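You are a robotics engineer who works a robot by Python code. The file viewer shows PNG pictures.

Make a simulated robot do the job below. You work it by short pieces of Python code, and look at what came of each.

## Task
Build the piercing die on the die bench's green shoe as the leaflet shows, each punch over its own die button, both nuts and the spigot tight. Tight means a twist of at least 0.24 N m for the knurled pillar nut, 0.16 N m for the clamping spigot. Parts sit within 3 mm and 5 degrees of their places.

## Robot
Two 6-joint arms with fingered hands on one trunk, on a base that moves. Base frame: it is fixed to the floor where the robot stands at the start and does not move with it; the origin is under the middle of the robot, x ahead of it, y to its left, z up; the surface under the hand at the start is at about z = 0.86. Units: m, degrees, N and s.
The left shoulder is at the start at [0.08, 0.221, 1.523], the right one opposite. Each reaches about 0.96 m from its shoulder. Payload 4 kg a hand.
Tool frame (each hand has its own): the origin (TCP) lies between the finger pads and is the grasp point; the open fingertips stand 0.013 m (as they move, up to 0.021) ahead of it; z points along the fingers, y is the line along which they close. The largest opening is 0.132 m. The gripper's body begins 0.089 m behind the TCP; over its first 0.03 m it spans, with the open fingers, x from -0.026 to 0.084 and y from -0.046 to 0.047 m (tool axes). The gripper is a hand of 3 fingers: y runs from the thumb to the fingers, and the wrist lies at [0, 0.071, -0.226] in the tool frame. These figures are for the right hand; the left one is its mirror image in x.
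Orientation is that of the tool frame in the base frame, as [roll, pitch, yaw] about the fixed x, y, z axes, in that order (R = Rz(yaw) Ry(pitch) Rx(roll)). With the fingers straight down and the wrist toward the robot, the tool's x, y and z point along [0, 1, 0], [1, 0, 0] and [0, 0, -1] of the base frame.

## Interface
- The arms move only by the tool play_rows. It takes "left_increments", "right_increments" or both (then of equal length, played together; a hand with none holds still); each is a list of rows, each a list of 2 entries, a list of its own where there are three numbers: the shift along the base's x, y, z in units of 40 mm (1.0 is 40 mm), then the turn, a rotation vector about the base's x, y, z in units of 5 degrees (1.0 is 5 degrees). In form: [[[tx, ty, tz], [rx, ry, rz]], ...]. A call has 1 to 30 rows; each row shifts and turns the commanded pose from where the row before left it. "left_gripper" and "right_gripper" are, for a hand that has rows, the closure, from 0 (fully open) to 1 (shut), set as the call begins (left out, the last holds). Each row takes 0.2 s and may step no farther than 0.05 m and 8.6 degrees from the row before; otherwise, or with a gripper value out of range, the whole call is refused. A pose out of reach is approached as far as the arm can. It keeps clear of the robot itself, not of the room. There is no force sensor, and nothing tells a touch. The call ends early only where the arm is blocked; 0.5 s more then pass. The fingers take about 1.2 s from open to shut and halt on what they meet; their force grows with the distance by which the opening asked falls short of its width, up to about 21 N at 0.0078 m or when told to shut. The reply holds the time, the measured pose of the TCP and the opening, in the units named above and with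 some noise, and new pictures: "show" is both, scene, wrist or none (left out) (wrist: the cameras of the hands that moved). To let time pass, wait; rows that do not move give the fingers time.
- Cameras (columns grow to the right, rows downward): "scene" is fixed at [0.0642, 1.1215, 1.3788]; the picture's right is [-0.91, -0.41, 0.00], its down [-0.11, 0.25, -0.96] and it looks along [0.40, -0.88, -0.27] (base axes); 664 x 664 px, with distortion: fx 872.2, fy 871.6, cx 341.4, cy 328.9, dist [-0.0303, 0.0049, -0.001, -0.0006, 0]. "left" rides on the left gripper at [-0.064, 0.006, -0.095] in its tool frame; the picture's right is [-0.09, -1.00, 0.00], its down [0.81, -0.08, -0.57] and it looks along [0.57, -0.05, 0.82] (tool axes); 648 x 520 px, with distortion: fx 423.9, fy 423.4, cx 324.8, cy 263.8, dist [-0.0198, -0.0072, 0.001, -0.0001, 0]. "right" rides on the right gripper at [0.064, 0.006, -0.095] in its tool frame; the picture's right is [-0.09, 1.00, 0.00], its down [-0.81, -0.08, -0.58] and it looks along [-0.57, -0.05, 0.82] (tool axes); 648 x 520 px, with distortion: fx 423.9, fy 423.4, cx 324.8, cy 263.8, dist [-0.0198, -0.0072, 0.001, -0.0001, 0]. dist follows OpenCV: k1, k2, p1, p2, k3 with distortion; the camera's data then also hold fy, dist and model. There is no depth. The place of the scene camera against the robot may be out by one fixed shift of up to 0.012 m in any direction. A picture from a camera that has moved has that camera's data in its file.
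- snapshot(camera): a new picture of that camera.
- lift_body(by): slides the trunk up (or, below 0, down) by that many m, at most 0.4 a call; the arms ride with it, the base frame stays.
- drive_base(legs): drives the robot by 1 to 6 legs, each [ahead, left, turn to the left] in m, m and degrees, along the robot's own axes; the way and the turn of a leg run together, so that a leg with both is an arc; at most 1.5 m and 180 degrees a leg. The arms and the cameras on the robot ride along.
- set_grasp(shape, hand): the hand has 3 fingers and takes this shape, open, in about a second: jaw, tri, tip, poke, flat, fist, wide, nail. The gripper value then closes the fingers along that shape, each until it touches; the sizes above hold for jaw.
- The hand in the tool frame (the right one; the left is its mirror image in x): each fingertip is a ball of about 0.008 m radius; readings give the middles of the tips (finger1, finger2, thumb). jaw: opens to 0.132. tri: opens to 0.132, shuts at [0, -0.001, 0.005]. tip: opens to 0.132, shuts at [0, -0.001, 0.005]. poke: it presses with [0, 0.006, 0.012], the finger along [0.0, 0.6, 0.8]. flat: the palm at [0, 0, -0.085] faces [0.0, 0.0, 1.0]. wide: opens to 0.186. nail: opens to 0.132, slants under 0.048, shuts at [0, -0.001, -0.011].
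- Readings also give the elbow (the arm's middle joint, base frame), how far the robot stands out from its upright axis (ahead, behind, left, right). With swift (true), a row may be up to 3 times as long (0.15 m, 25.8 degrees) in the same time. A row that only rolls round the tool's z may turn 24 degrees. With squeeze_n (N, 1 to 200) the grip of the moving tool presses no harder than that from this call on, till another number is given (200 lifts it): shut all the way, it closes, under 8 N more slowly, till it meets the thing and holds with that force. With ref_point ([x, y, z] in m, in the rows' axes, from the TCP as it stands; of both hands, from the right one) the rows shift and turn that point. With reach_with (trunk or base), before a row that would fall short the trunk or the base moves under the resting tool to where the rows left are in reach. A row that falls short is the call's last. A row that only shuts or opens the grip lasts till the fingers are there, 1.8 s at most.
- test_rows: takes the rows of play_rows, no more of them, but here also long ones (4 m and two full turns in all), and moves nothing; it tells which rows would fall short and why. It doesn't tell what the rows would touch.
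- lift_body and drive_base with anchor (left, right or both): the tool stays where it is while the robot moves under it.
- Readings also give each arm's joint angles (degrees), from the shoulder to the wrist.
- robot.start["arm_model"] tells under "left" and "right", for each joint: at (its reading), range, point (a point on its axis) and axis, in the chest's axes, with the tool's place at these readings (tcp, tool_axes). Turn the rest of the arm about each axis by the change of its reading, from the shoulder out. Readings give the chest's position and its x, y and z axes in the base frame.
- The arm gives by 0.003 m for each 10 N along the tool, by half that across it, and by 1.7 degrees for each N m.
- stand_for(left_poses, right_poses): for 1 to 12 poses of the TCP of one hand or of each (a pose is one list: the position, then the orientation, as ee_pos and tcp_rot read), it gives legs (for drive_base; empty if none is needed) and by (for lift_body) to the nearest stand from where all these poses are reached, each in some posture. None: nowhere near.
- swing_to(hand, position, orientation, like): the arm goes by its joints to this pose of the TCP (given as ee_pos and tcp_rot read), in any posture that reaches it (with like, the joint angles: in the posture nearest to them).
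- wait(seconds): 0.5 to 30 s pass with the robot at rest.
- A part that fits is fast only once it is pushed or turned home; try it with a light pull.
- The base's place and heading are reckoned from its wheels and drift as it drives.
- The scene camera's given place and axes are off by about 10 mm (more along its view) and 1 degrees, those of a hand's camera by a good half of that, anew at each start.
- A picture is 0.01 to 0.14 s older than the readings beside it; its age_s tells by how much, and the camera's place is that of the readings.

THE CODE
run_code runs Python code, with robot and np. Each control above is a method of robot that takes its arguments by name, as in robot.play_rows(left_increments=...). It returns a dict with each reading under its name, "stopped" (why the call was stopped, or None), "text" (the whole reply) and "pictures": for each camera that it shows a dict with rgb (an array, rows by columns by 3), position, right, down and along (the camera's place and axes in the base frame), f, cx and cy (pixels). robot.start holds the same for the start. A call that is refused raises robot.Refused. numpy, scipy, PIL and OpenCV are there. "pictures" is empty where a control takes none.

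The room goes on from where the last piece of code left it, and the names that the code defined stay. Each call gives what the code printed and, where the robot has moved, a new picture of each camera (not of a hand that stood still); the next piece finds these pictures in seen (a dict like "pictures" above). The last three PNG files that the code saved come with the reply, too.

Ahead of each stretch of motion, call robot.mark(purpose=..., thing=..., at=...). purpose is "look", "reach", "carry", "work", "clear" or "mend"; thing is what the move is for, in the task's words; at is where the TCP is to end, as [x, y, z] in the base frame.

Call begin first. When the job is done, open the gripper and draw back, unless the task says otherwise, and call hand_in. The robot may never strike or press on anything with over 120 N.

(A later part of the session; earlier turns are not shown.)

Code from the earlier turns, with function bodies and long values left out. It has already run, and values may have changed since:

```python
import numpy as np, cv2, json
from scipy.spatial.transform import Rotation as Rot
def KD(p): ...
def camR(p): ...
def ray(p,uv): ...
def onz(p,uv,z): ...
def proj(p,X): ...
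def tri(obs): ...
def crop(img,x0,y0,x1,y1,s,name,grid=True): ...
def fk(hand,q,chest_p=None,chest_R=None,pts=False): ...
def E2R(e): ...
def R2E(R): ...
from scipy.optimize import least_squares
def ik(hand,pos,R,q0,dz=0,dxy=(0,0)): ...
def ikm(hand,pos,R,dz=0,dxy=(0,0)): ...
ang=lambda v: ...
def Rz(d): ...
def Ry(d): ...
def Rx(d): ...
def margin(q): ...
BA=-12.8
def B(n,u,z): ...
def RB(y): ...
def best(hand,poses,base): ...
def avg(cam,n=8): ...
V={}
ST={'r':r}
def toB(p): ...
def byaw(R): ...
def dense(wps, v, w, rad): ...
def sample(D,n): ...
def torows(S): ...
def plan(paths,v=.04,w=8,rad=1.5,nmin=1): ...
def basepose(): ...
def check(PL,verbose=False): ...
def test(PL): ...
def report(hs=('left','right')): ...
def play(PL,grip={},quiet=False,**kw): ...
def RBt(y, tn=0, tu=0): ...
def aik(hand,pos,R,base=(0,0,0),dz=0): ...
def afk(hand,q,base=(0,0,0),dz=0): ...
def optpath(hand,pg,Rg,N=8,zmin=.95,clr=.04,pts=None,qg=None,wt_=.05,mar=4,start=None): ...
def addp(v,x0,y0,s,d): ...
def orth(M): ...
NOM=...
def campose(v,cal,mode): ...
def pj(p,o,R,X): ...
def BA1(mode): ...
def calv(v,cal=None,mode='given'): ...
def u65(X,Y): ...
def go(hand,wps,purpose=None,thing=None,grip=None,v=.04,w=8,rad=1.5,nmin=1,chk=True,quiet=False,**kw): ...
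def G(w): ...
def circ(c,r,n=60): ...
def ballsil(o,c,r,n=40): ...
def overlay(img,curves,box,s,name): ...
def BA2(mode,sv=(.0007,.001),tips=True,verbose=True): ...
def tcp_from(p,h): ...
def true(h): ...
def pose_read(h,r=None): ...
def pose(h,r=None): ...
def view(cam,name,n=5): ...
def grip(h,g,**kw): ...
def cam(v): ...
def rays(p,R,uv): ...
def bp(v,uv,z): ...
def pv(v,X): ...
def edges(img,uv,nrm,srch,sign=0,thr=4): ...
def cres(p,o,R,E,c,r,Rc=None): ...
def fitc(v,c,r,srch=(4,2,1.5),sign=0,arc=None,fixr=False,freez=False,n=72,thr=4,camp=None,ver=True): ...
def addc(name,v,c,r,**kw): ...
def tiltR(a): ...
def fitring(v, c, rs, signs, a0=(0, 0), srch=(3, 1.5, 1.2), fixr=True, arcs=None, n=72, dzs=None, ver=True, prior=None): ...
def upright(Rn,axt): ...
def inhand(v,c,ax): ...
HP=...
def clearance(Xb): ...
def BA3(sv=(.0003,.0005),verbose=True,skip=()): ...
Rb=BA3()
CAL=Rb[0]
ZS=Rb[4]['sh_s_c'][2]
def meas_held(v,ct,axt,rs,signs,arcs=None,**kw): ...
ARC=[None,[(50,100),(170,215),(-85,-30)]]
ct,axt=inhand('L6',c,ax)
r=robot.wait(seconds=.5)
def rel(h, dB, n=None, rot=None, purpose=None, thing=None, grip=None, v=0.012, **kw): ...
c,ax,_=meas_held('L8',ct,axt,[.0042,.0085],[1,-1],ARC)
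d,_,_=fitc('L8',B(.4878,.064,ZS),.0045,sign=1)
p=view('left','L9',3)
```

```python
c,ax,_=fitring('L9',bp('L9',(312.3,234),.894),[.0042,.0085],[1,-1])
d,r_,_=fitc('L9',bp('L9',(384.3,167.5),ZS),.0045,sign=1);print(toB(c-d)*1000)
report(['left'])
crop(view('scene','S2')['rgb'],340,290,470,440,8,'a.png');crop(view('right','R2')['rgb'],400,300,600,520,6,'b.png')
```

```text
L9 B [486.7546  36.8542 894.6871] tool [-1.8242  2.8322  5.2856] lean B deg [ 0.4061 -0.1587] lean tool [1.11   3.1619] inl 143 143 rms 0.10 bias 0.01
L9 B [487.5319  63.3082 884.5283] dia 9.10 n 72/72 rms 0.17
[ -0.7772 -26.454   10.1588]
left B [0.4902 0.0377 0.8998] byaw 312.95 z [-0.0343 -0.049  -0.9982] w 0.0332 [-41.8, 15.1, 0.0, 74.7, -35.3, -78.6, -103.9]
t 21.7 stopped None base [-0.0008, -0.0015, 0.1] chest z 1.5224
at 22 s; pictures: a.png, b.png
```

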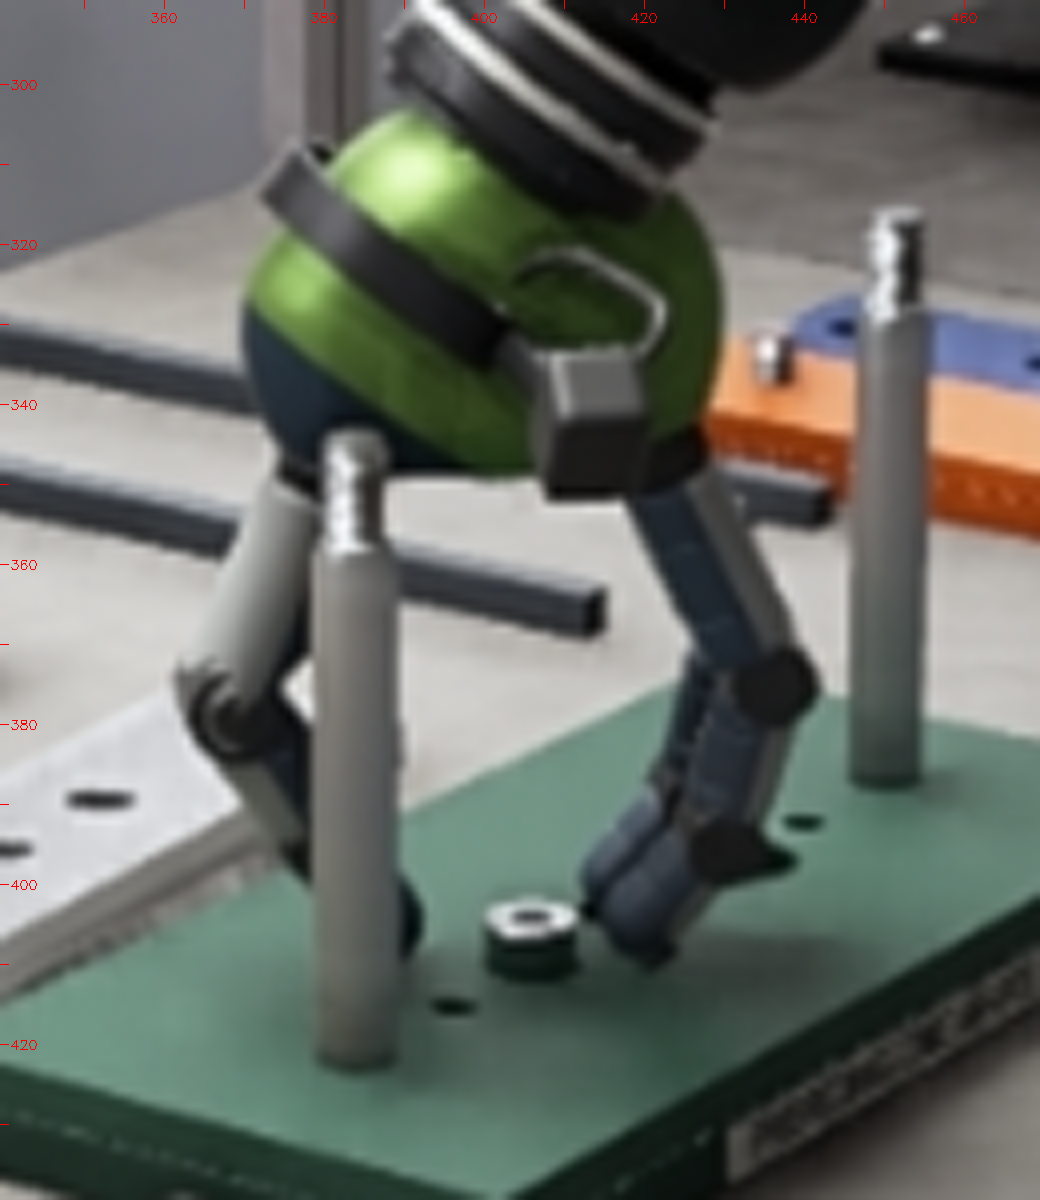

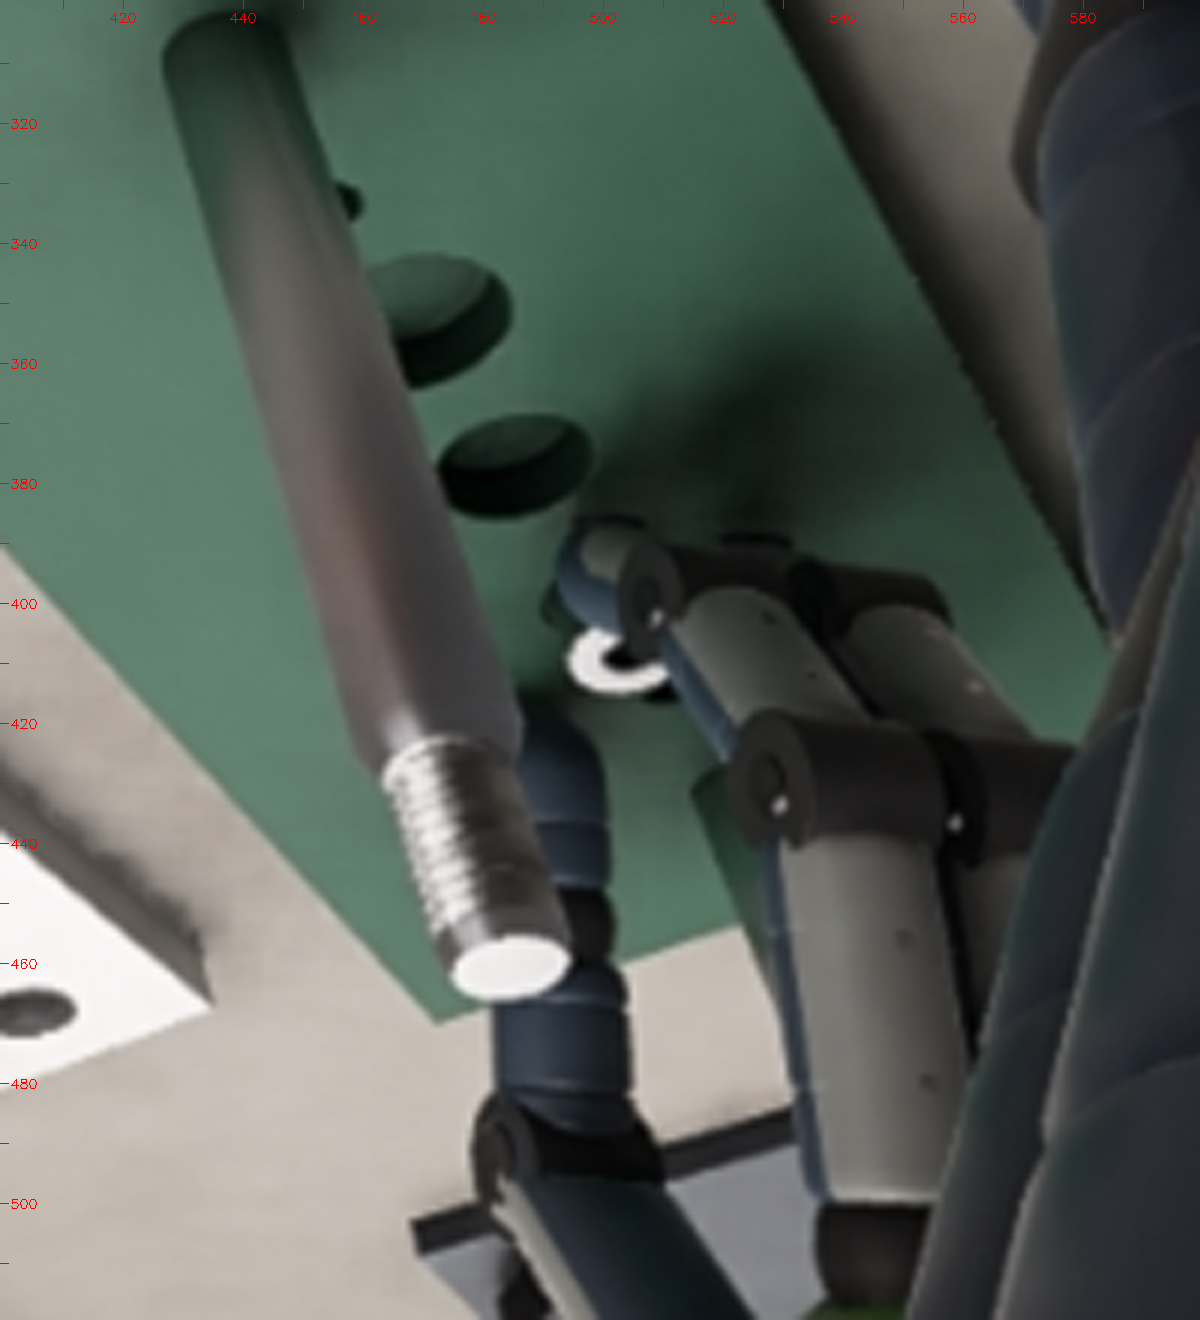

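```python
cm,rm,_=fitc('R2',B(.4861,.0007,ZS),.0115,sign=1,srch=(3,1.5))
fitc('R2',cm-[0,0,.01],rm,sign=-1,srch=(2.5,1.5),arc=[(50,150)],fixr=True,thr=2)
for dz in(.008,.010,.012):
    uv=pv('R2',circ(cm-[0,0,dz],rm));E=fitc('R2',cm-[0,0,.01],rm,sign=-1,srch=(2.5,1.5),arc=[(50,150)],fixr=True,thr=2,ver=False)[2]
    print(dz,cres(V['R2'],*cam('R2'),E,cm-[0,0,dz],rm).mean())
sc=calv('S1',CAL)
for k,t,z in(('big',(372,328),.8874),('mid',(831,484),.8874),('small',(1170,327),.8874),('spA',(644,405),.8925),('spB',(679,267),.8925),('nutA',(468,249),.88),('nutB',(685,147),.88)):
    print(k,toB(onz(sc,u65(*t),z)))
print(toB(bp('L0',(607,262),.8874)))
```

```text
R2 B [486.3042   0.9603 884.5283] dia 22.54 n 66/72 rms 0.23
R2 B [486.2913   1.9341 874.5283] dia 22.54 n 21/72 rms 0.19
0.008 -1.08434042781679
0.01 0.5583851648937064
0.012 2.228628170103884
big [0.5725 0.383  0.8874]
mid [0.4533 0.3825 0.8874]
small [0.442  0.2924 0.8874]
spA [0.4974 0.3854 0.8925]
spB [0.5337 0.3348 0.8925]
nutA [0.5946 0.3331 0.88  ]
nutB [0.5927 0.2677 0.88  ]
[0.5692 0.3821 0.8874]
at 22 s; pictures: none, as the robot has not moved
```

```python
p0,R0_=pose('left');R=RBt(-50)
tg=B(.4533,.3825,.8884)-R@[0,.003,0]
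wps=[(p0+B(-.002,-.004,.07),RBt(-47)),(B(.478,.035,1.04),RBt(-47)),(B(.46,.13,1.045),RBt(-48)),(B(.455,.33,.975),R),(tg+[0,0,.045],R)]
HPo=np.array([[.012,.024,.008],[-.012,.024,.008],[0,-.026,.008],[0,-.04,-.02],[0,-.057,-.045],[.012,.057,-.045],[-.012,.057,-.045],[-.07,.006,-.092],[-.08,.006,-.10],[0,-.04,-.1],[-.025,-.025,-.11]])
def clr(PL,H): 
    for h in PL: print([float(round(clearance(toB(p+H@R_.T)).min(),3)) for p,R_ in PL[h]])
clr(plan({'left':wps},rad=1.0),HPo)
go('left',wps,'reach','middle die button',rad=1.0,grip=G(.029))
p=view('left','M1',3);crop(p['rgb'],0,0,648,520,2.2,'a.png')
```

```text
[0.01, 0.019, 0.035, 0.034, 0.03, 0.025, 0.028, 0.033, 0.058, 0.086, 0.115, 0.148, 0.181, 0.212, 0.235, 0.245]
left B [0.4532 0.3846 0.9293] byaw 309.99 z [-0.0014 -0.0045 -1.    ] w 0.0284 [3.4, 0.5, 0.0, 97.4, -16.9, -61.5, -152.9]
t 25.3 stopped None base [-0.0008, -0.0015, 0.1] chest z 1.5217
  err mm [-2.3804  0.165  -4.0579] deg [-0.2348  0.1341 -0.0079]
at 25 s; pictures: scene, left, a.png
```

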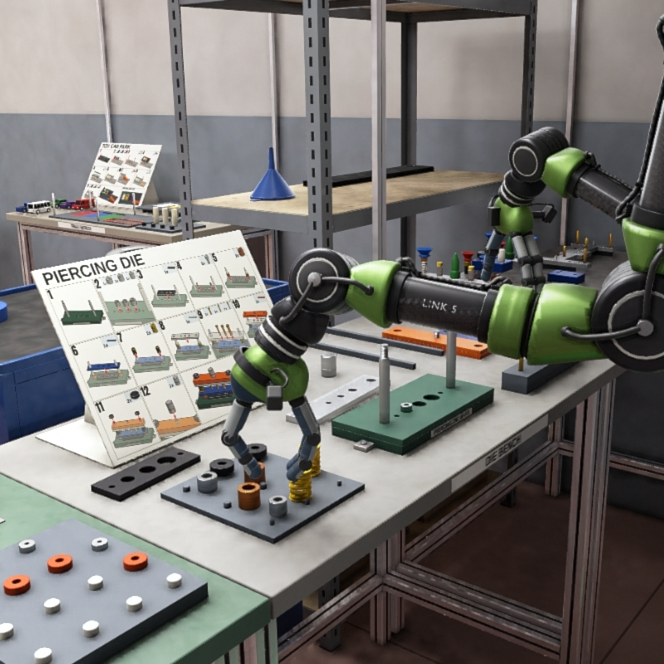

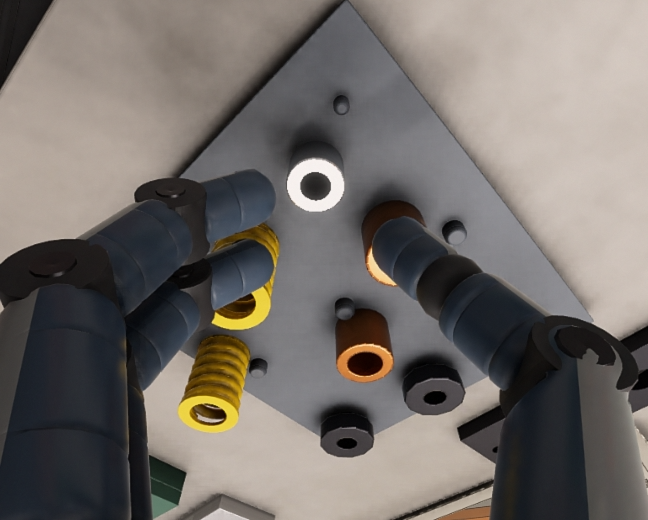

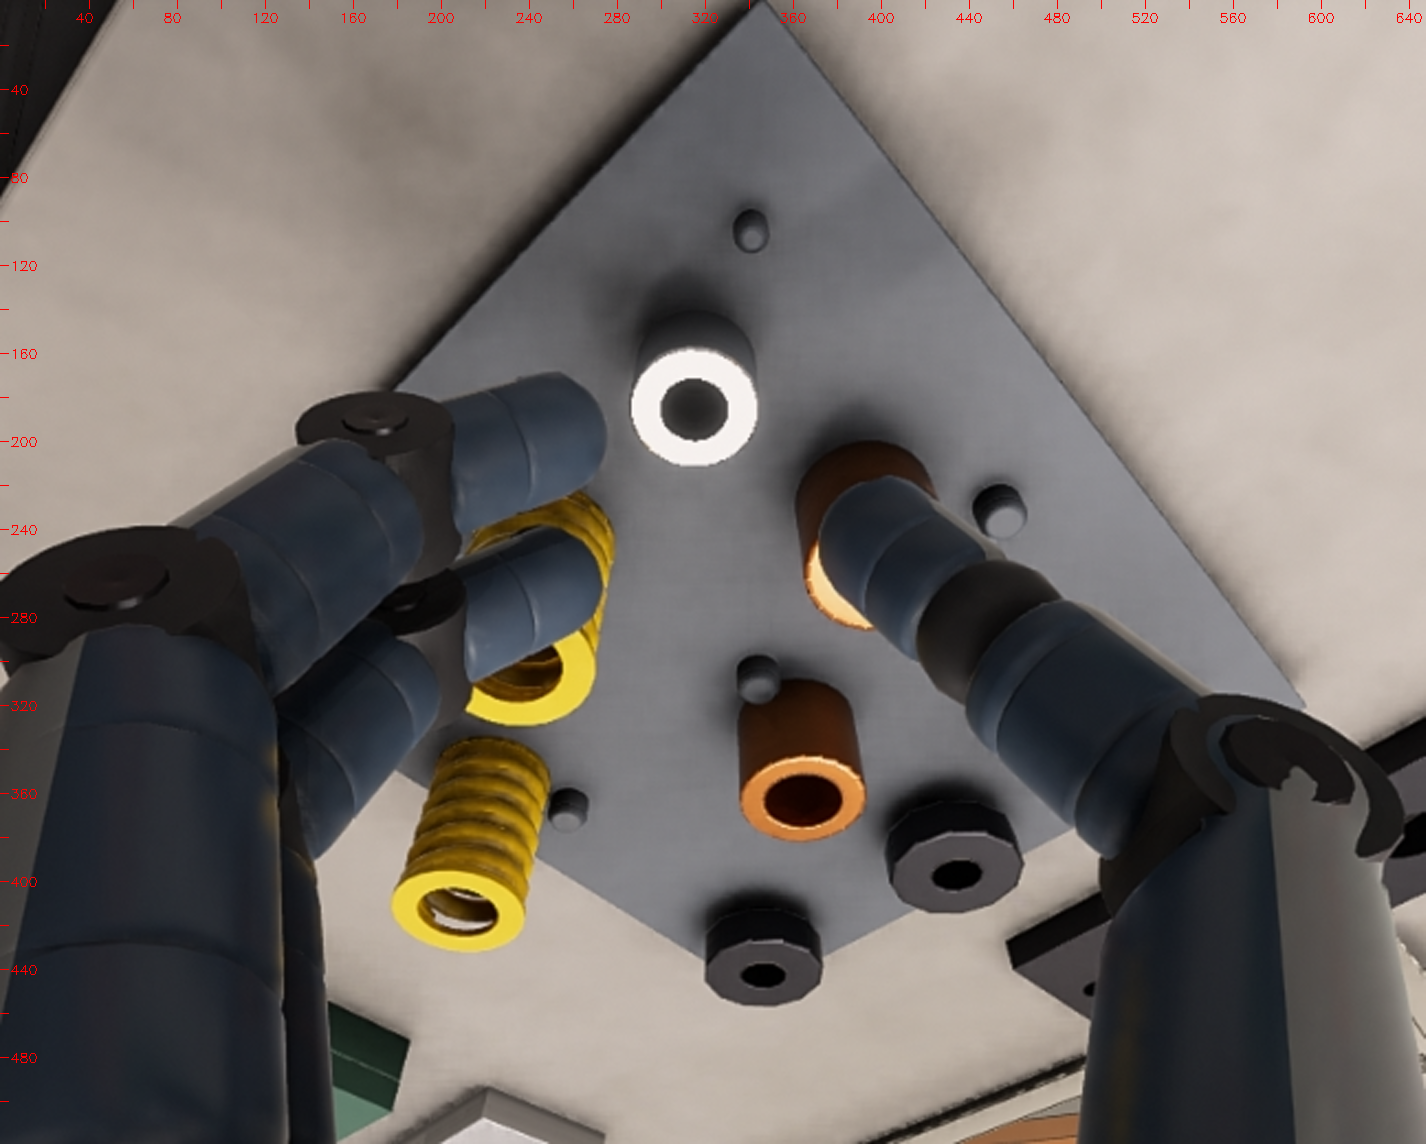

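```python
ZB=.8872
c,ri,_=addc('bm_in','M1',bp('M1',(315,185.5),ZB),.0057,sign=1);c2,ro,_=addc('bm_out','M1',c,.0105,sign=-1)
addc('spB_in','M1',bp('M1',(364.5,363),.8925),.009,sign=1);addc('sprB_in','M1',bp('M1',(207,412),.9074),.009,sign=1)
addc('nutA_in','M1',bp('M1',(434.5,396.5),.88),.0055,sign=1);addc('nutB_in','M1',bp('M1',(346.5,442),.88),.0055,sign=1)
R=RBt(-50);tg=c+[0,0,.001]-R@[-.0005,.003,0]
go('left',[(tg+[0,0,.02],R),(tg,R)],'reach','middle die button',v=.02)
p=view('left','M2',3);tp,tR=p['tt']
c,ri,_=addc('bm_in','M2',bp('M2',(312,246),ZB),ri,sign=1,srch=(6,3,1.5));c2,ro,_=addc('bm_out','M2',c,ro,sign=-1)
print(tR.T@(c-tp)*1000)
```

```text
M1 B [450.8069 383.1671 887.2   ] dia 11.30 n 72/72 rms 0.15
M1 B [450.7911 383.2432 887.2   ] dia 21.12 n 72/72 rms 0.19
M1 B [530.8888 336.2285 892.5   ] dia 17.03 n 72/72 rms 0.18
M1 B [491.7591 269.3333 907.4   ] dia 17.42 n 70/72 rms 0.14
M1 B [590.7542 337.1016 880.    ] dia 12.41 n 72/72 rms 0.20
M1 B [588.9604 271.3272 880.    ] dia 12.27 n 72/72 rms 0.24
left B [0.455  0.3881 0.8893] byaw 309.97 z [-0.0021 -0.0041 -1.    ] w 0.0284 [3.7, 0.8, 0.0, 90.4, -18.1, -55.0, -150.8]
t 26.6 stopped None base [-0.0008, -0.0015, 0.1] chest z 1.5217
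  err mm [1.5771 3.4022 1.0917] deg [-0.2038  0.169  -0.0296]
M2 B [452.4404 384.1657 887.2   ] dia 11.35 n 72/72 rms 0.15
M2 B [452.4318 384.1915 887.2   ] dia 20.98 n 72/72 rms 0.14
[1.376  4.4922 2.1133]
at 27 s; pictures: scene, left
```

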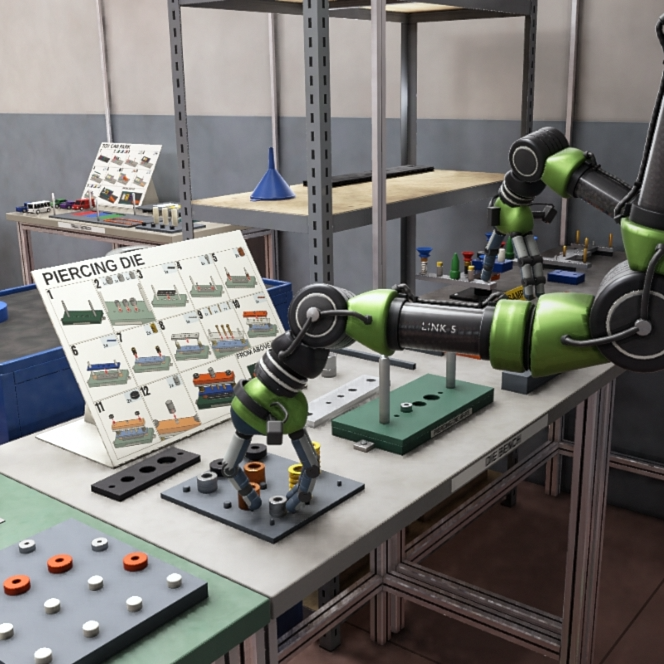

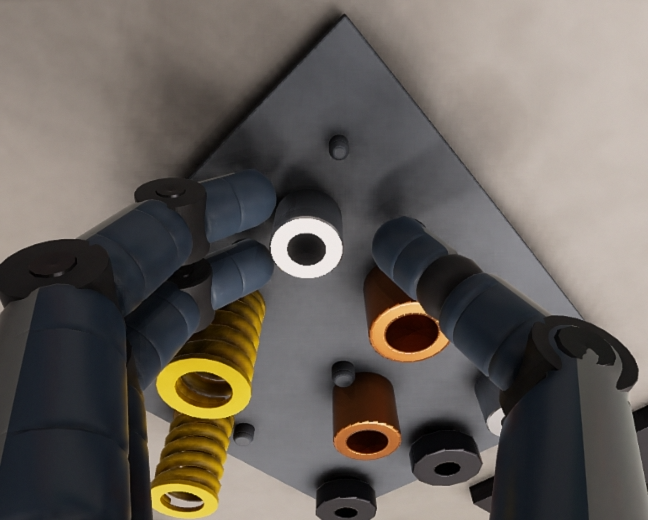

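```python
d=tR@(tR.T@(c-tp)-[-.0003,.003,.001])
rel('left',toB(d),n=1,grip=1,squeeze_n=8)
print(ST['r']['left_fingertips'])
p=view('left','M3',3);crop(p['rgb'],200,130,440,330,5,'a.png')
RM=[.0057,.0105]
```

```text
moved [ 1.2675 -1.9681 -0.3   ] now [455.4822 385.1835 889.8   ] w 0.0117 t 27.4 None
[[-0.0131, 0.0155, 0.0065], [0.0119, 0.0156, 0.0054], [-0.0002, -0.0167, 0.0041]]
at 27 s; pictures: scene, left, a.png
```

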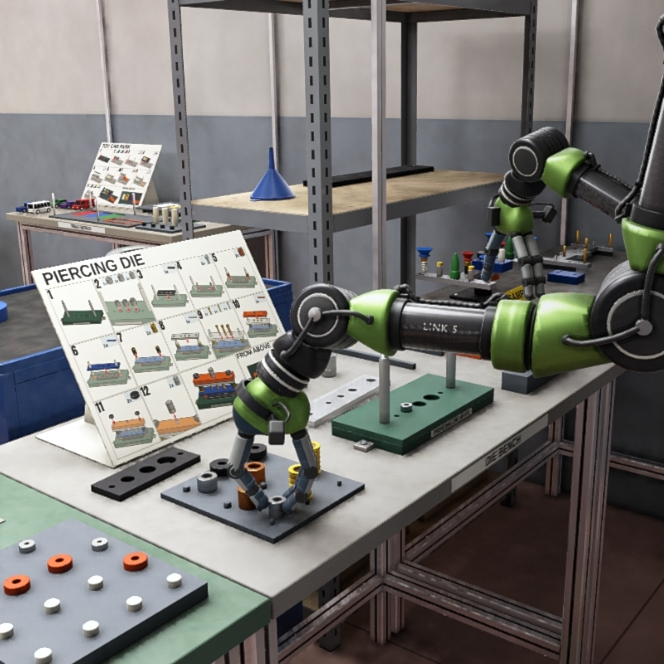

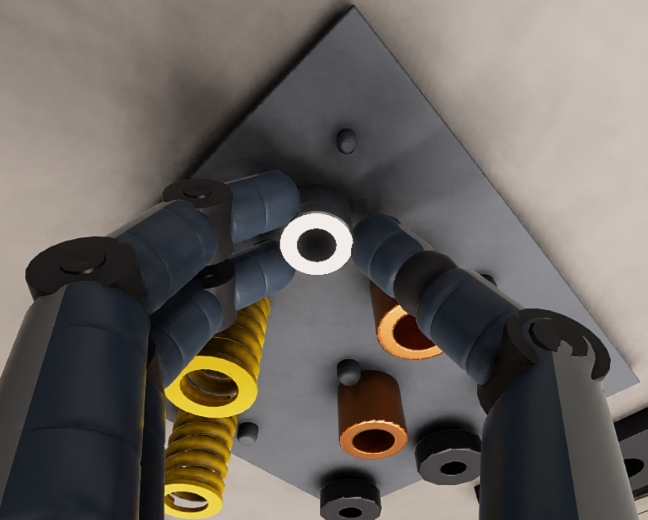

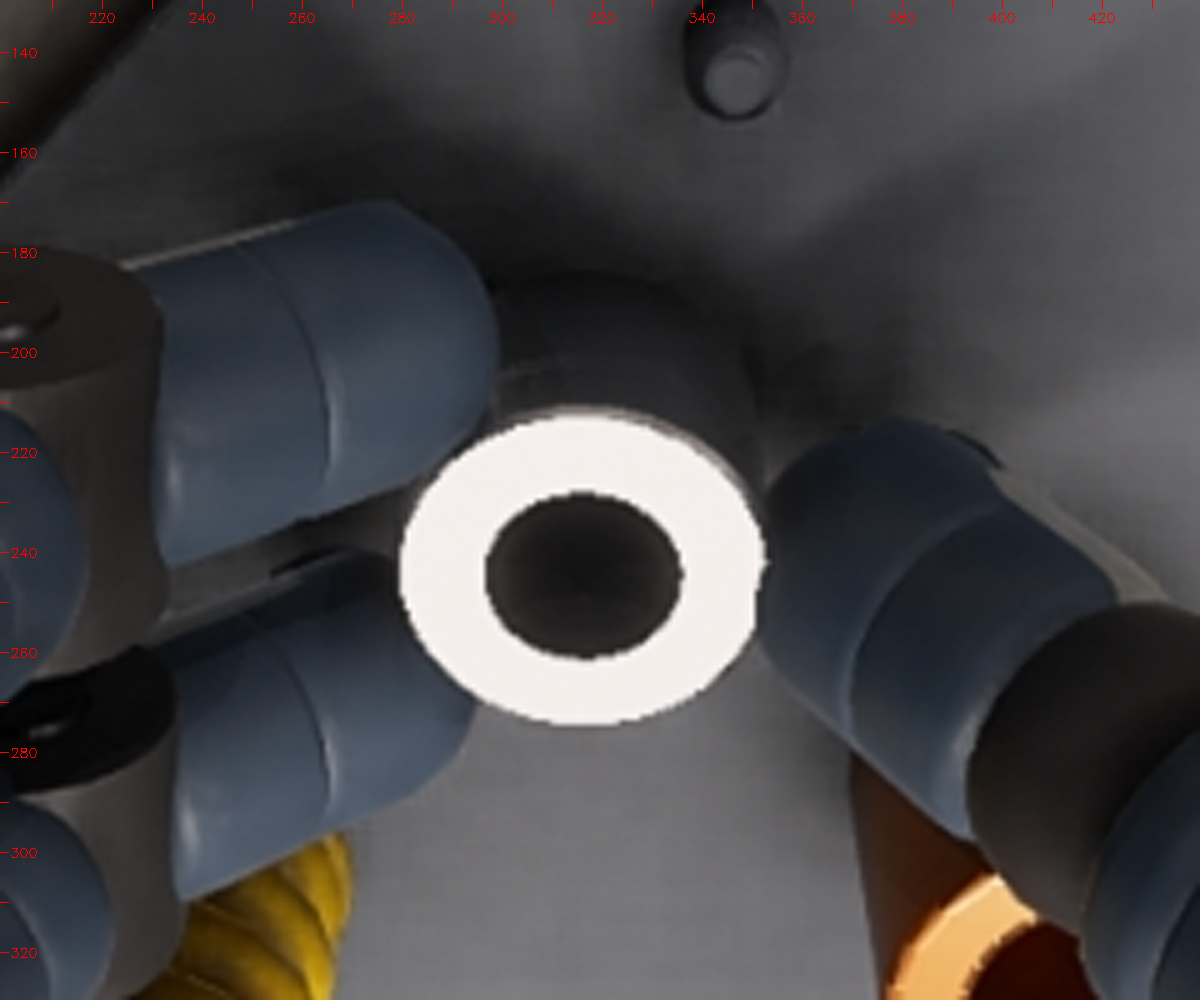

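```python
p=view('left','M3',3);crop(p['rgb'],200,130,440,330,5,'a.png')
c,ax,_=fitring('M3',bp('M3',(315.5,244.5),ZB),RM,[1,-1],arcs=ARC,srch=(6,3,1.5,1.2))
```

```text
M3 B [453.2491 382.7622 887.8617] tool [-0.8935  1.7038  1.1911] lean B deg [0.0522 0.0515] lean tool [0.0514 0.0693] inl 103 103 rms 0.15 bias -0.08
at 27 s; pictures: a.png
```

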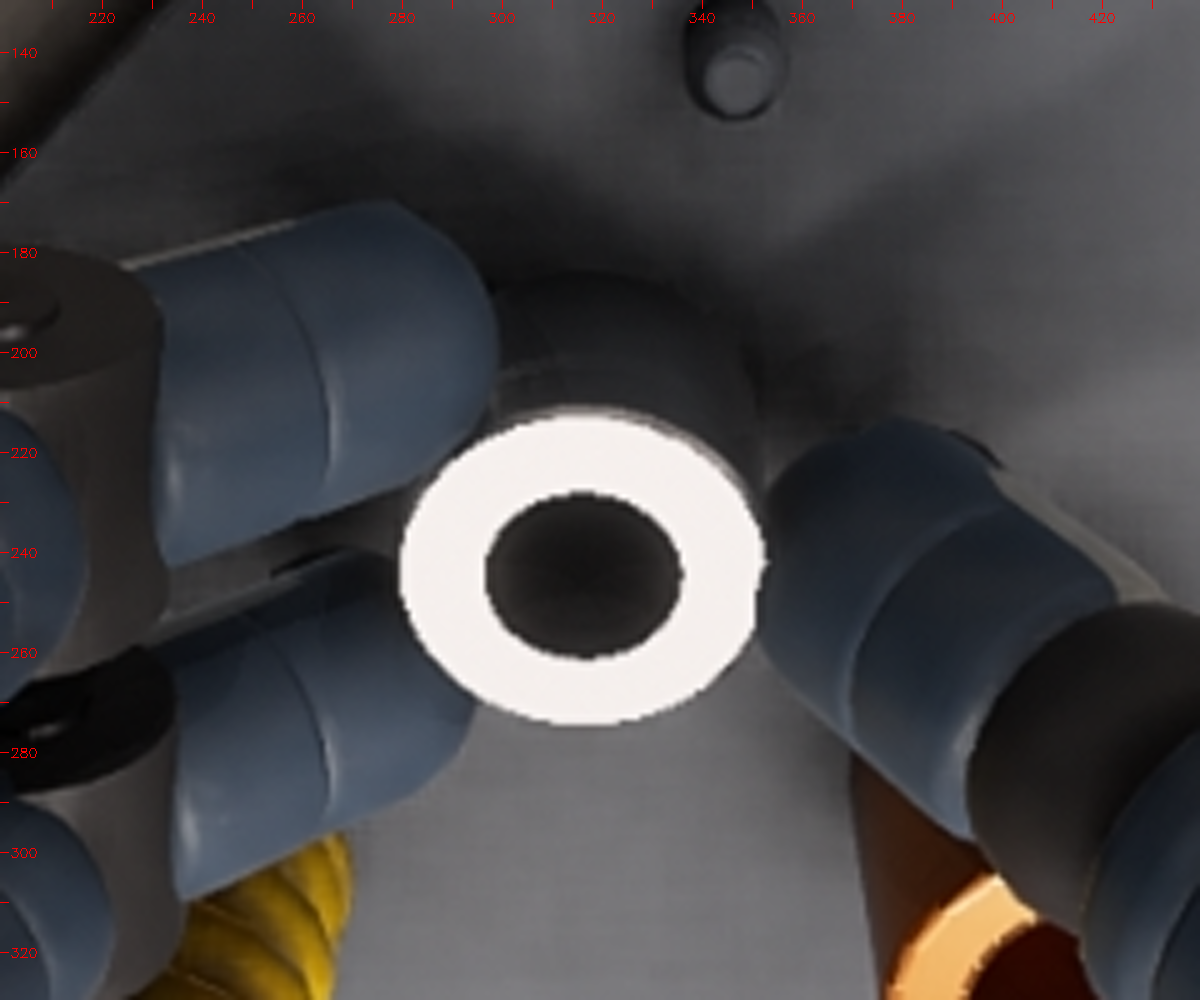

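```python
ct,axt=inhand('M3',c,ax)
rel('left',(0,0,.04),purpose='carry',thing='middle die button',v=.02)
print(ST['r']['left_fingertips'])
p=view('left','M4',2);crop(p['rgb'],200,130,440,330,5,'a.png')
c,ax,_=meas_held('M4',ct,axt,RM,[1,-1],ARC,srch=(6,3,1.5,1.2))
```

```text
moved [-0.5542 -2.0743 38.5   ] now [454.928  383.1091 928.3   ] w 0.0133 t 28.7 None
[[-0.0117, 0.0136, 0.0048], [0.0114, 0.0149, 0.0044], [-0.0008, -0.0144, 0.0037]]
M4 B [451.608  382.9214 926.6799] tool [-0.6247  2.5605  0.4212] lean B deg [-1.6976 -1.7548] lean tool [0.4393 2.5427] inl 104 104 rms 0.13 bias -0.04
at 29 s; pictures: scene, left, a.png
```

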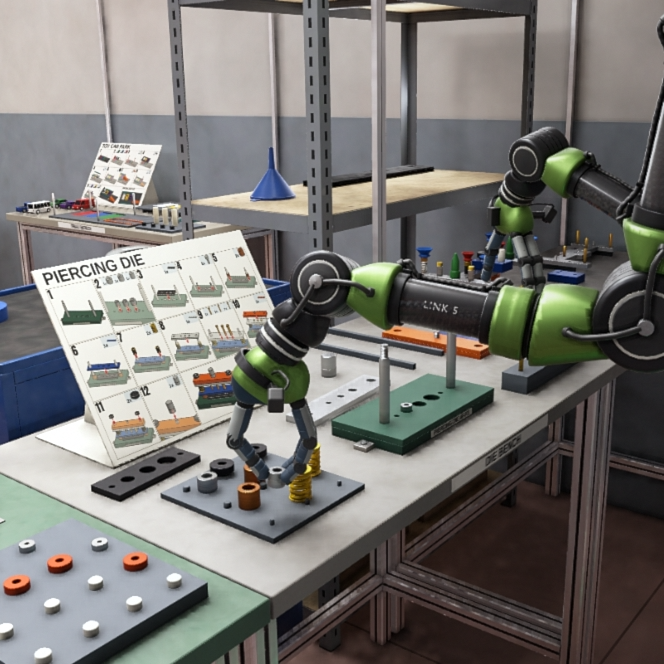

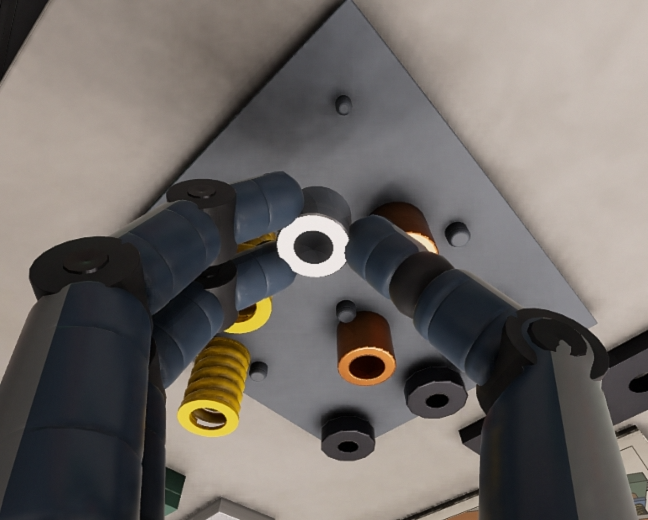

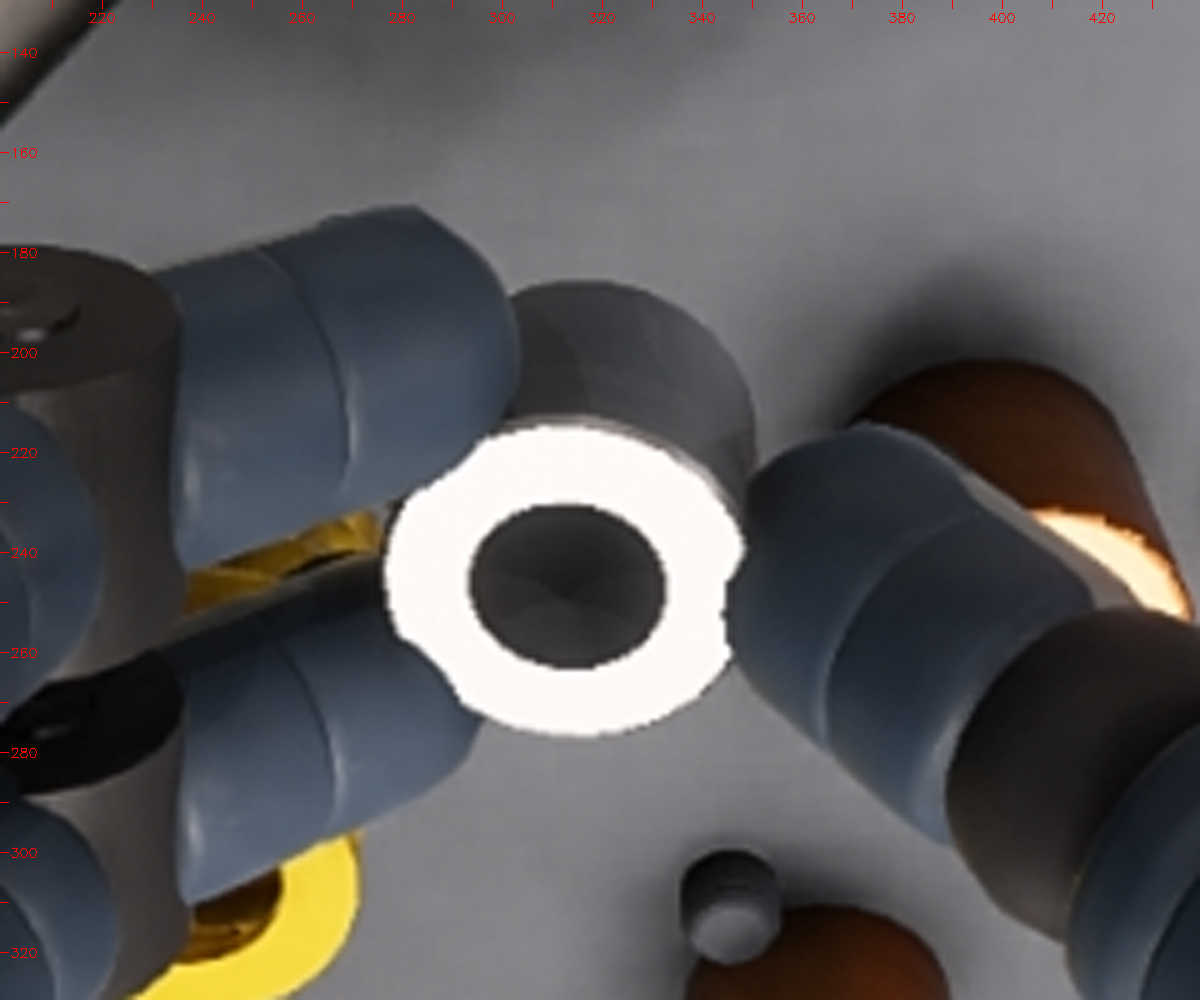

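```python
def play(PL,grip={},quiet=False,settle=0,**kw):
    rows={h:torows(S)+[[[0,0,0],[0,0,0]]]*settle for h,S in PL.items()}; n=len(next(iter(rows.values())))
    k=int(np.ceil(n/30)); ed=np.round(np.linspace(0,n,k+1)).astype(int)
    for a,b in zip(ed[:-1],ed[1:]):
        args={h+'_increments':rw[a:b] for h,rw in rows.items()}
        args.update({h+'_gripper':float(g) for h,g in grip.items()}); args.update(kw)
        r=robot.play_rows(**args); ST['r']=r
        if r['stopped']: print('STOPPED',r['stopped']);break
    if not quiet:
        report(list(PL))
        for h,S in PL.items():
            p,R=pose(h);print('  err mm',toB(p-S[-1][0])*1000,'deg',np.degrees(Rot.from_matrix(R@S[-1][1].T).as_rotvec()))
    return r
# shoe frame: x depth, y along the hole line, origin at the middle hole on the top face
SH_T=(B(.48612,.0007,ZS),Rz(BA-1.53))
def SP(x,y,z=0,T=None): T=T or SH_T;return T[0]+T[1]@np.array([x,y,z])
for k in('shoe_fr','shoe_nr','shoe_fl','shoe_nl','pilR'): print(k,SH_T[1].T@(Rb[3][k]-SH_T[0])*1000)
ct,axt=inhand('M4',c,ax);HB=.02
R=upright(RBt(-62),axt);tg=SP(0,0,HB+.016)-R@ct
wps=[(B(.45,.25,1.0),RBt(-55)),(B(.455,.11,1.05),R),(B(.48,.01,1.04),R),(tg+[0,0,.04],R),(tg,R)]
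clr(plan({'left':wps},rad=1.0),HP)
go('left',wps,'carry','middle die button',rad=1.0,settle=2)
p=view('left','M5',3);crop(p['rgb'],100,0,600,400,3,'a.png')
```

```text
shoe_fr [  69.3297 -134.4018   -0.0683]
shoe_nr [ -59.549  -134.7253   -0.0728]
shoe_fl [ 69.4886 134.7969  -0.0548]
shoe_nl [-59.8382 135.2982  -0.0503]
pilR [  0.0928 -94.6808 121.0945]
[0.248, 0.234, 0.205, 0.175, 0.145, 0.116, 0.087, 0.056, 0.033, 0.022, 0.033, 0.054, 0.068, 0.05, 0.038, 0.038]
left B [ 0.4898 -0.0008  0.9217] byaw 298.24 z [-0.0375 -0.0225 -0.999 ] w 0.0132 [-45.7, 15.7, 0.0, 77.1, -33.5, -75.2, -115.2]
t 32.2 stopped None base [-0.0008, -0.0015, 0.1] chest z 1.5224
  err mm [ 1.1286 -2.1479  0.819 ] deg [0.3219 0.0457 0.2298]
at 32 s; pictures: scene, left, a.png
```

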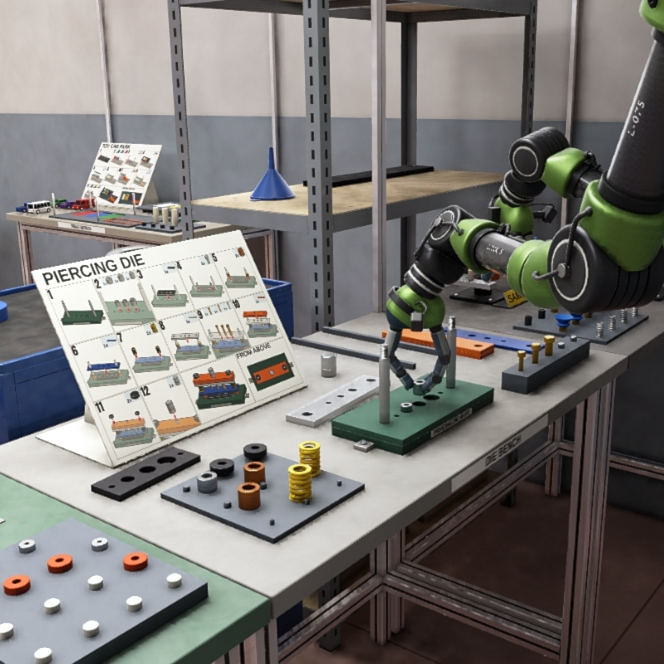

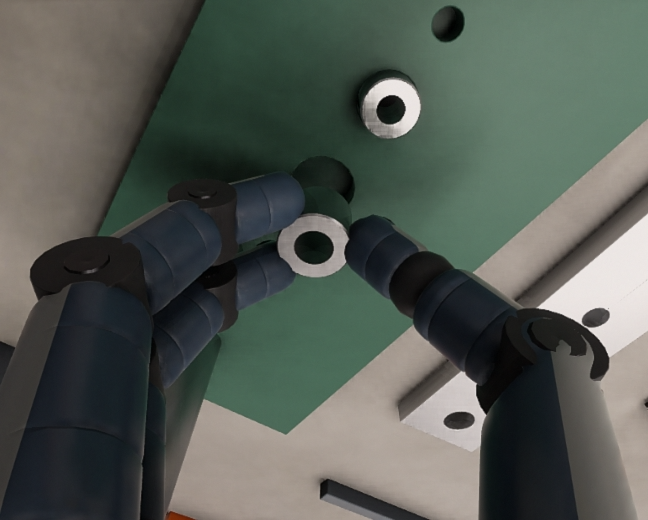

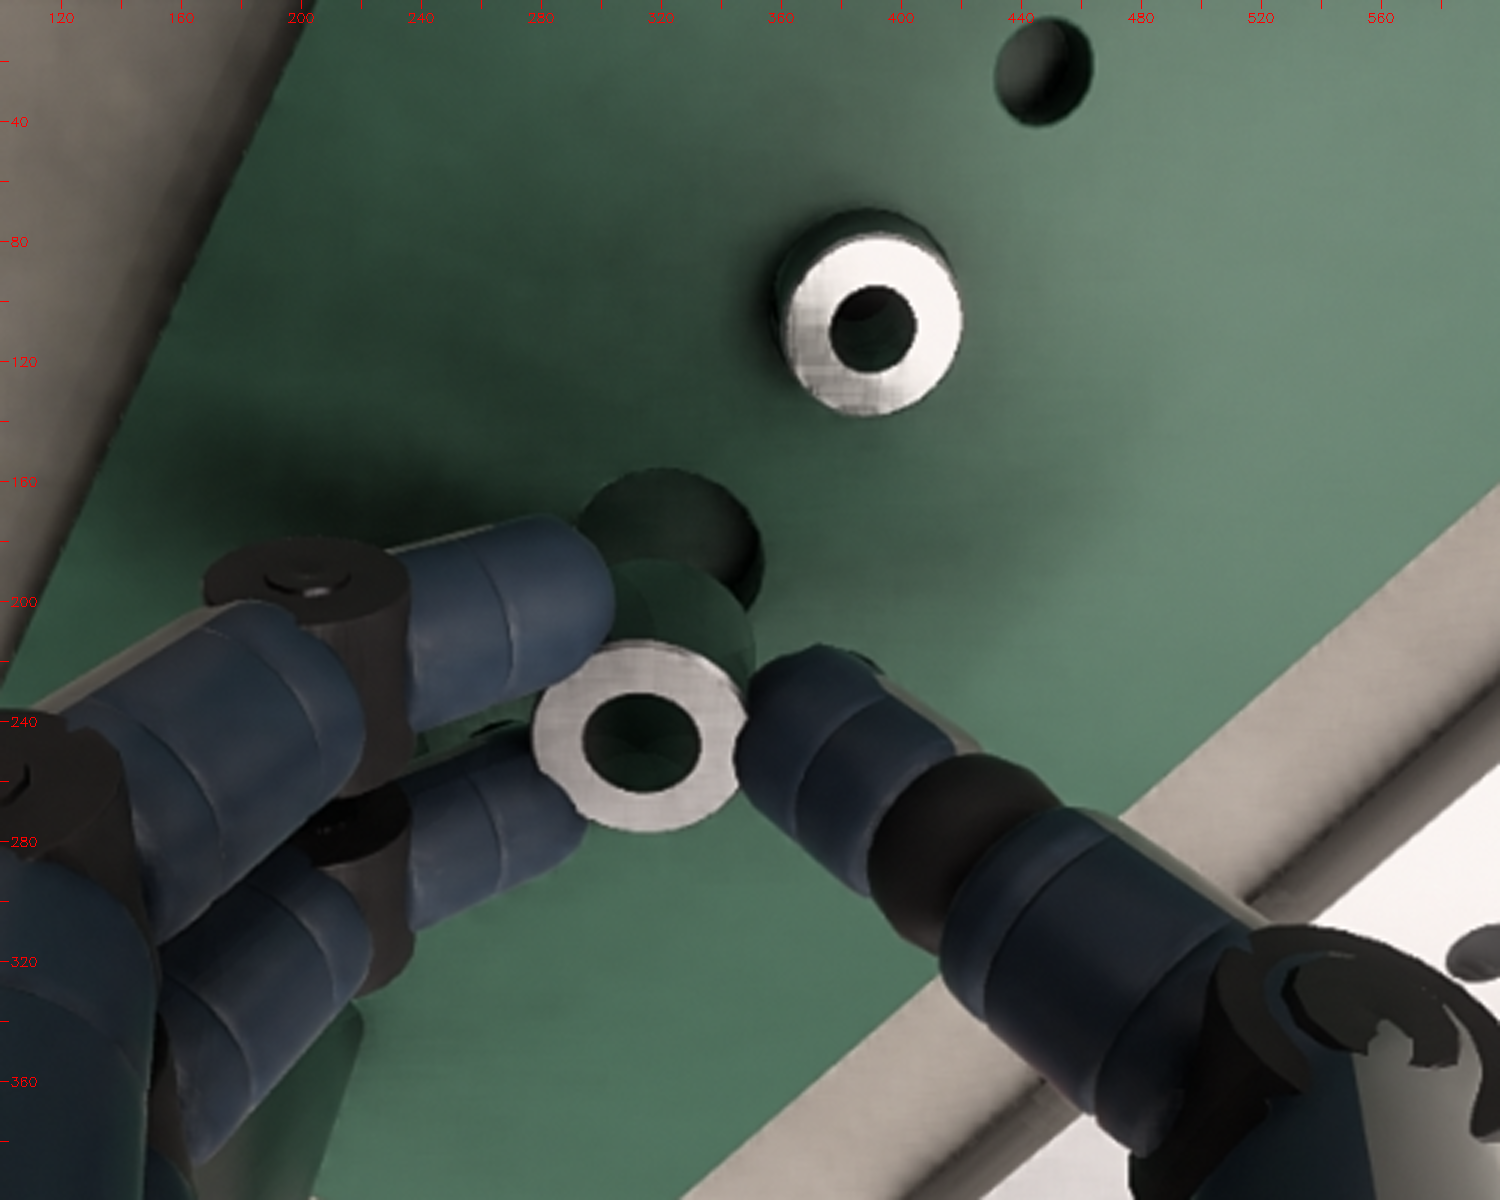

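```python
def fingermask(v,pad=.002,held=None):
    p=V[v];H,W=p['rgb'].shape[:2];m=np.zeros((H,W),np.uint8)
    if not p.get('hand'): return m
    h=p['hand'];o=NOM[h][0]+NOM[h][1]@CAL[h][:3];R=NOM[h][1]@Rot.from_rotvec(CAL[h][3:]).as_matrix()
    for t in p['tips']:
        s=np.sign(t[1]);a=abs(t[1])
        ch=[(t,.0085),(np.array([t[0],s*(.82*a+.019),t[2]-.017]),.0115),(np.array([t[0],s*(.47*a+.037),-.043]),.014),(np.array([t[0],s*.03,-.085]),.013)]
        for (a0,r0),(a1,r1) in zip(ch[:-1],ch[1:]):
            for w in np.linspace(0,1,8):
                c=a0+(a1-a0)*w;Xc=(c-o)@R
                if Xc[2]<.03: continue
                S=ballsil(o,c,r0+(r1-r0)*w+pad,16);Sc=(S-o)@R
                uv=np.c_[p['f']*Sc[:,0]/Sc[:,2]+p['cx'],p['f']*Sc[:,1]/Sc[:,2]+p['cy']]
                cv2.fillConvexPoly(m,np.round(np.clip(uv,-3000,3000)).astype(np.int32),1)
    return m
def cylmask(m,v,c0,c1,r,camp=None):
    o,R=camp or cam(v);ax=np.array(c1)-c0;Q=Rot.align_vectors([ax/np.linalg.norm(ax)],[[0,0,1]])[0].as_matrix()
    X=np.concatenate([c0+ax*w+circ([0,0,0],r,20)@Q.T for w in np.linspace(0,1,12)]);Xc=(X-o)@R;Xc=Xc[Xc[:,2]>.015]
    if len(Xc)<3: return m
    p=V[v];uv=np.c_[p['f']*Xc[:,0]/Xc[:,2]+p['cx'],p['f']*Xc[:,1]/Xc[:,2]+p['cy']]
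    cv2.fillConvexPoly(m,cv2.convexHull(np.round(np.clip(uv,-5000,5000)).astype(np.int32)),1);return m
def fC(c,r,sign=0,n=48,w=1.):
    a=np.linspace(0,2*np.pi,n,endpoint=False);e=np.c_[np.cos(a),np.sin(a),0*a]
    return dict(X=np.array(c)+r*e,T=np.c_[-e[:,1],e[:,0],0*a],N=e,sign=sign,w=w,name='c%s'%np.round(np.array(c)*1000))
def fL(a,b,out,sign=0,step=.005,w=1.):
    a,b=np.array(a,float),np.array(b,float);L=np.linalg.norm(b-a);n=max(3,int(L/step));s=(np.arange(n)+.5)/n
    return dict(X=a+np.outer(s,b-a),T=np.tile((b-a)/L,(n,1)),N=np.tile(np.array(out,float),(n,1)),sign=sign,w=w,name='l%s'%np.round((a+b)*500))
def fRect(x0,x1,y0,y1,z,sign=0,**k):
    return [fL([x0,y0,z],[x0,y1,z],[-1,0,0],sign,**k),fL([x1,y0,z],[x1,y1,z],[1,0,0],sign,**k),fL([x0,y0,z],[x1,y0,z],[0,-1,0],sign,**k),fL([x0,y1,z],[x1,y1,z],[0,1,0],sign,**k)]
def fitmodel(v,feats,T0,mask=None,srch=(8,4,2,1.5),sp=(.003,.003,.003),sr=(.3,.3,.5),out=None,box=(0,0,648,520),s=2.2,thr=3,ver=True,gain=1):
    p=V[v];o,R=cam(v);x=np.zeros(6);H,W=p['rgb'].shape[:2]
    X=np.concatenate([f['X'] for f in feats]);Tn=np.concatenate([f['T'] for f in feats]);N=np.concatenate([f['N'] for f in feats])
    sg=np.concatenate([[f['sign']]*len(f['X']) for f in feats]);ww=np.concatenate([[f['w']]*len(f['X']) for f in feats]);fi=np.concatenate([[i]*len(f['X']) for i,f in enumerate(feats)])
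    def Tx(x): return T0[0]+T0[1]@x[:3],T0[1]@Rot.from_rotvec(x[3:]).as_matrix()
    def P(x,Y): t,Q=Tx(x);return pj(p,o,R,t+Y@Q.T)
    for sr_ in srch:
        t,Q=Tx(x);Xc=(t+X@Q.T-o)@R;vis=(Xc[:,2]>.02)&(np.abs(Xc[:,0])<Xc[:,2]*.9)&(np.abs(Xc[:,1])<Xc[:,2]*.8)
        uv=P(x,X);tg=P(x,X+Tn*1e-4)-uv;nr=np.c_[tg[:,1],-tg[:,0]];nr/=np.linalg.norm(nr,axis=1,keepdims=True)+1e-12
        nr*=np.sign(((P(x,X+N*1e-4)-uv)*nr).sum(1))[:,None]
        vis&=(uv[:,0]>3)&(uv[:,0]<W-4)&(uv[:,1]>3)&(uv[:,1]<H-4)
        if mask is not None: vis[vis]&=mask[uv[vis,1].round().astype(int),uv[vis,0].round().astype(int)]==0
        E=np.zeros_like(uv);ok=np.zeros(len(uv),bool)
        for g in(-1,0,1):
            i=np.where(vis&(sg==g))[0]
            if len(i): E[i],ok[i]=edges(p['rgb'],uv[i],nr[i],sr_,g,thr)
        fs=max(.35,sr_/6)
        def f(x):
            e=((P(x,X[ok])-E[ok])*nr[ok]).sum(1);e=np.sign(e)*fs*np.sqrt(np.log1p((e/fs)**2))
            return np.r_[e*ww[ok]/.6,x[:3]/sp,x[3:]/np.radians(sr)]
        x=least_squares(f,x,x_scale=[.001]*3+[.01]*3).x
    e=((P(x,X)-E)*nr).sum(1)
    if ver:
        print(v,'shift mm',x[:3]*1000,'rot deg',np.degrees(x[3:]))
        print('   ',[(feats[i]['name'],int((ok&(fi==i)&(abs(e)<1)).sum()),int((vis&(fi==i)).sum()),float(np.round(np.median(e[ok&(fi==i)]),2))) for i in range(len(feats)) if (ok&(fi==i)).any()])
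    if out:
        im=np.clip(p['rgb']*float(gain),0,255).astype(np.uint8);uv=P(x,X)
        overlay(im,[(uv[ok&(abs(e)<1)],(0,255,0)),(uv[vis&~(ok&(abs(e)<1))],(255,0,0))],box,s,out)
    return Tx(x)
SHOE=[fC([0,y,0],r,0) for y,r in((.063,.00457),(.036,.0096),(0,.0116),(-.036,.0136),(-.063,.00457))]+fRect(-.0597,.0695,-.1348,.1348,0,0,w=.5)
def shoemask(v,T=None):
    m=fingermask(v)
    for y in(.095,-.095): cylmask(m,v,SP(0,y,0,T),SP(0,y,.121,T),.0095)
    return m
m=shoemask('L5');cylmask(m,'L5',B(.488,.0365,.914),B(.488,.0365,.935),.0105)
T5=fitmodel('L5',SHOE,SH_T,m,out='b.png')
c,ax,_=meas_held('M5',ct,axt,RM,[1,-1],ARC,srch=(4,2,1.5,1.2))
m=shoemask('M5');cylmask(m,'M5',c-ax*HB,c,.012);cylmask(m,'M5',SP(0,.036),SP(0,.036,.01),.011)
T=fitmodel('M5',SHOE,SH_T,m,out='a.png')
print('bottom in shoe',T[1].T@(c-ax*HB-T[0])*1000,'lean',np.degrees(T[1].T@ax)[:2])
```

```text
L5 shift mm [ 0.5814 -0.3503 -0.0367] rot deg [-0.0716 -0.0885 -0.0264]
    [('c[ 0. 63.  0.]', 48, 48, 0.11), ('c[ 0. 36.  0.]', 28, 28, -0.15), ('l[-60.   0.   0.]', 28, 28, -0.07), ('l[70.  0.  0.]', 29, 29, -0.06), ('l[  5. 135.   0.]', 6, 6, 0.01)]
M5 B [487.4797  -1.6417 921.112 ] tool [-0.3538  2.436   0.6535] lean B deg [-0.3291 -0.3706] lean tool [0.2875 2.9666] inl 98 98 rms 0.09 bias 0.06
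M5 shift mm [ 0.6102 -0.0911  0.3859] rot deg [ 0.0034 -0.1255  0.0838]
    [('c[ 0. 63.  0.]', 48, 48, -0.25), ('c[0 0 0]', 22, 22, -0.15), ('l[-60.   0.   0.]', 14, 15, -0.13), ('l[70.  0.  0.]', 33, 33, -0.02), ('l[   5. -135.    0.]', 10, 10, 0.02)]
bottom in shoe [ 0.9554 -2.0815 16.1966] lean [-0.1942 -0.3755]
at 32 s; pictures: b.png, a.png
```

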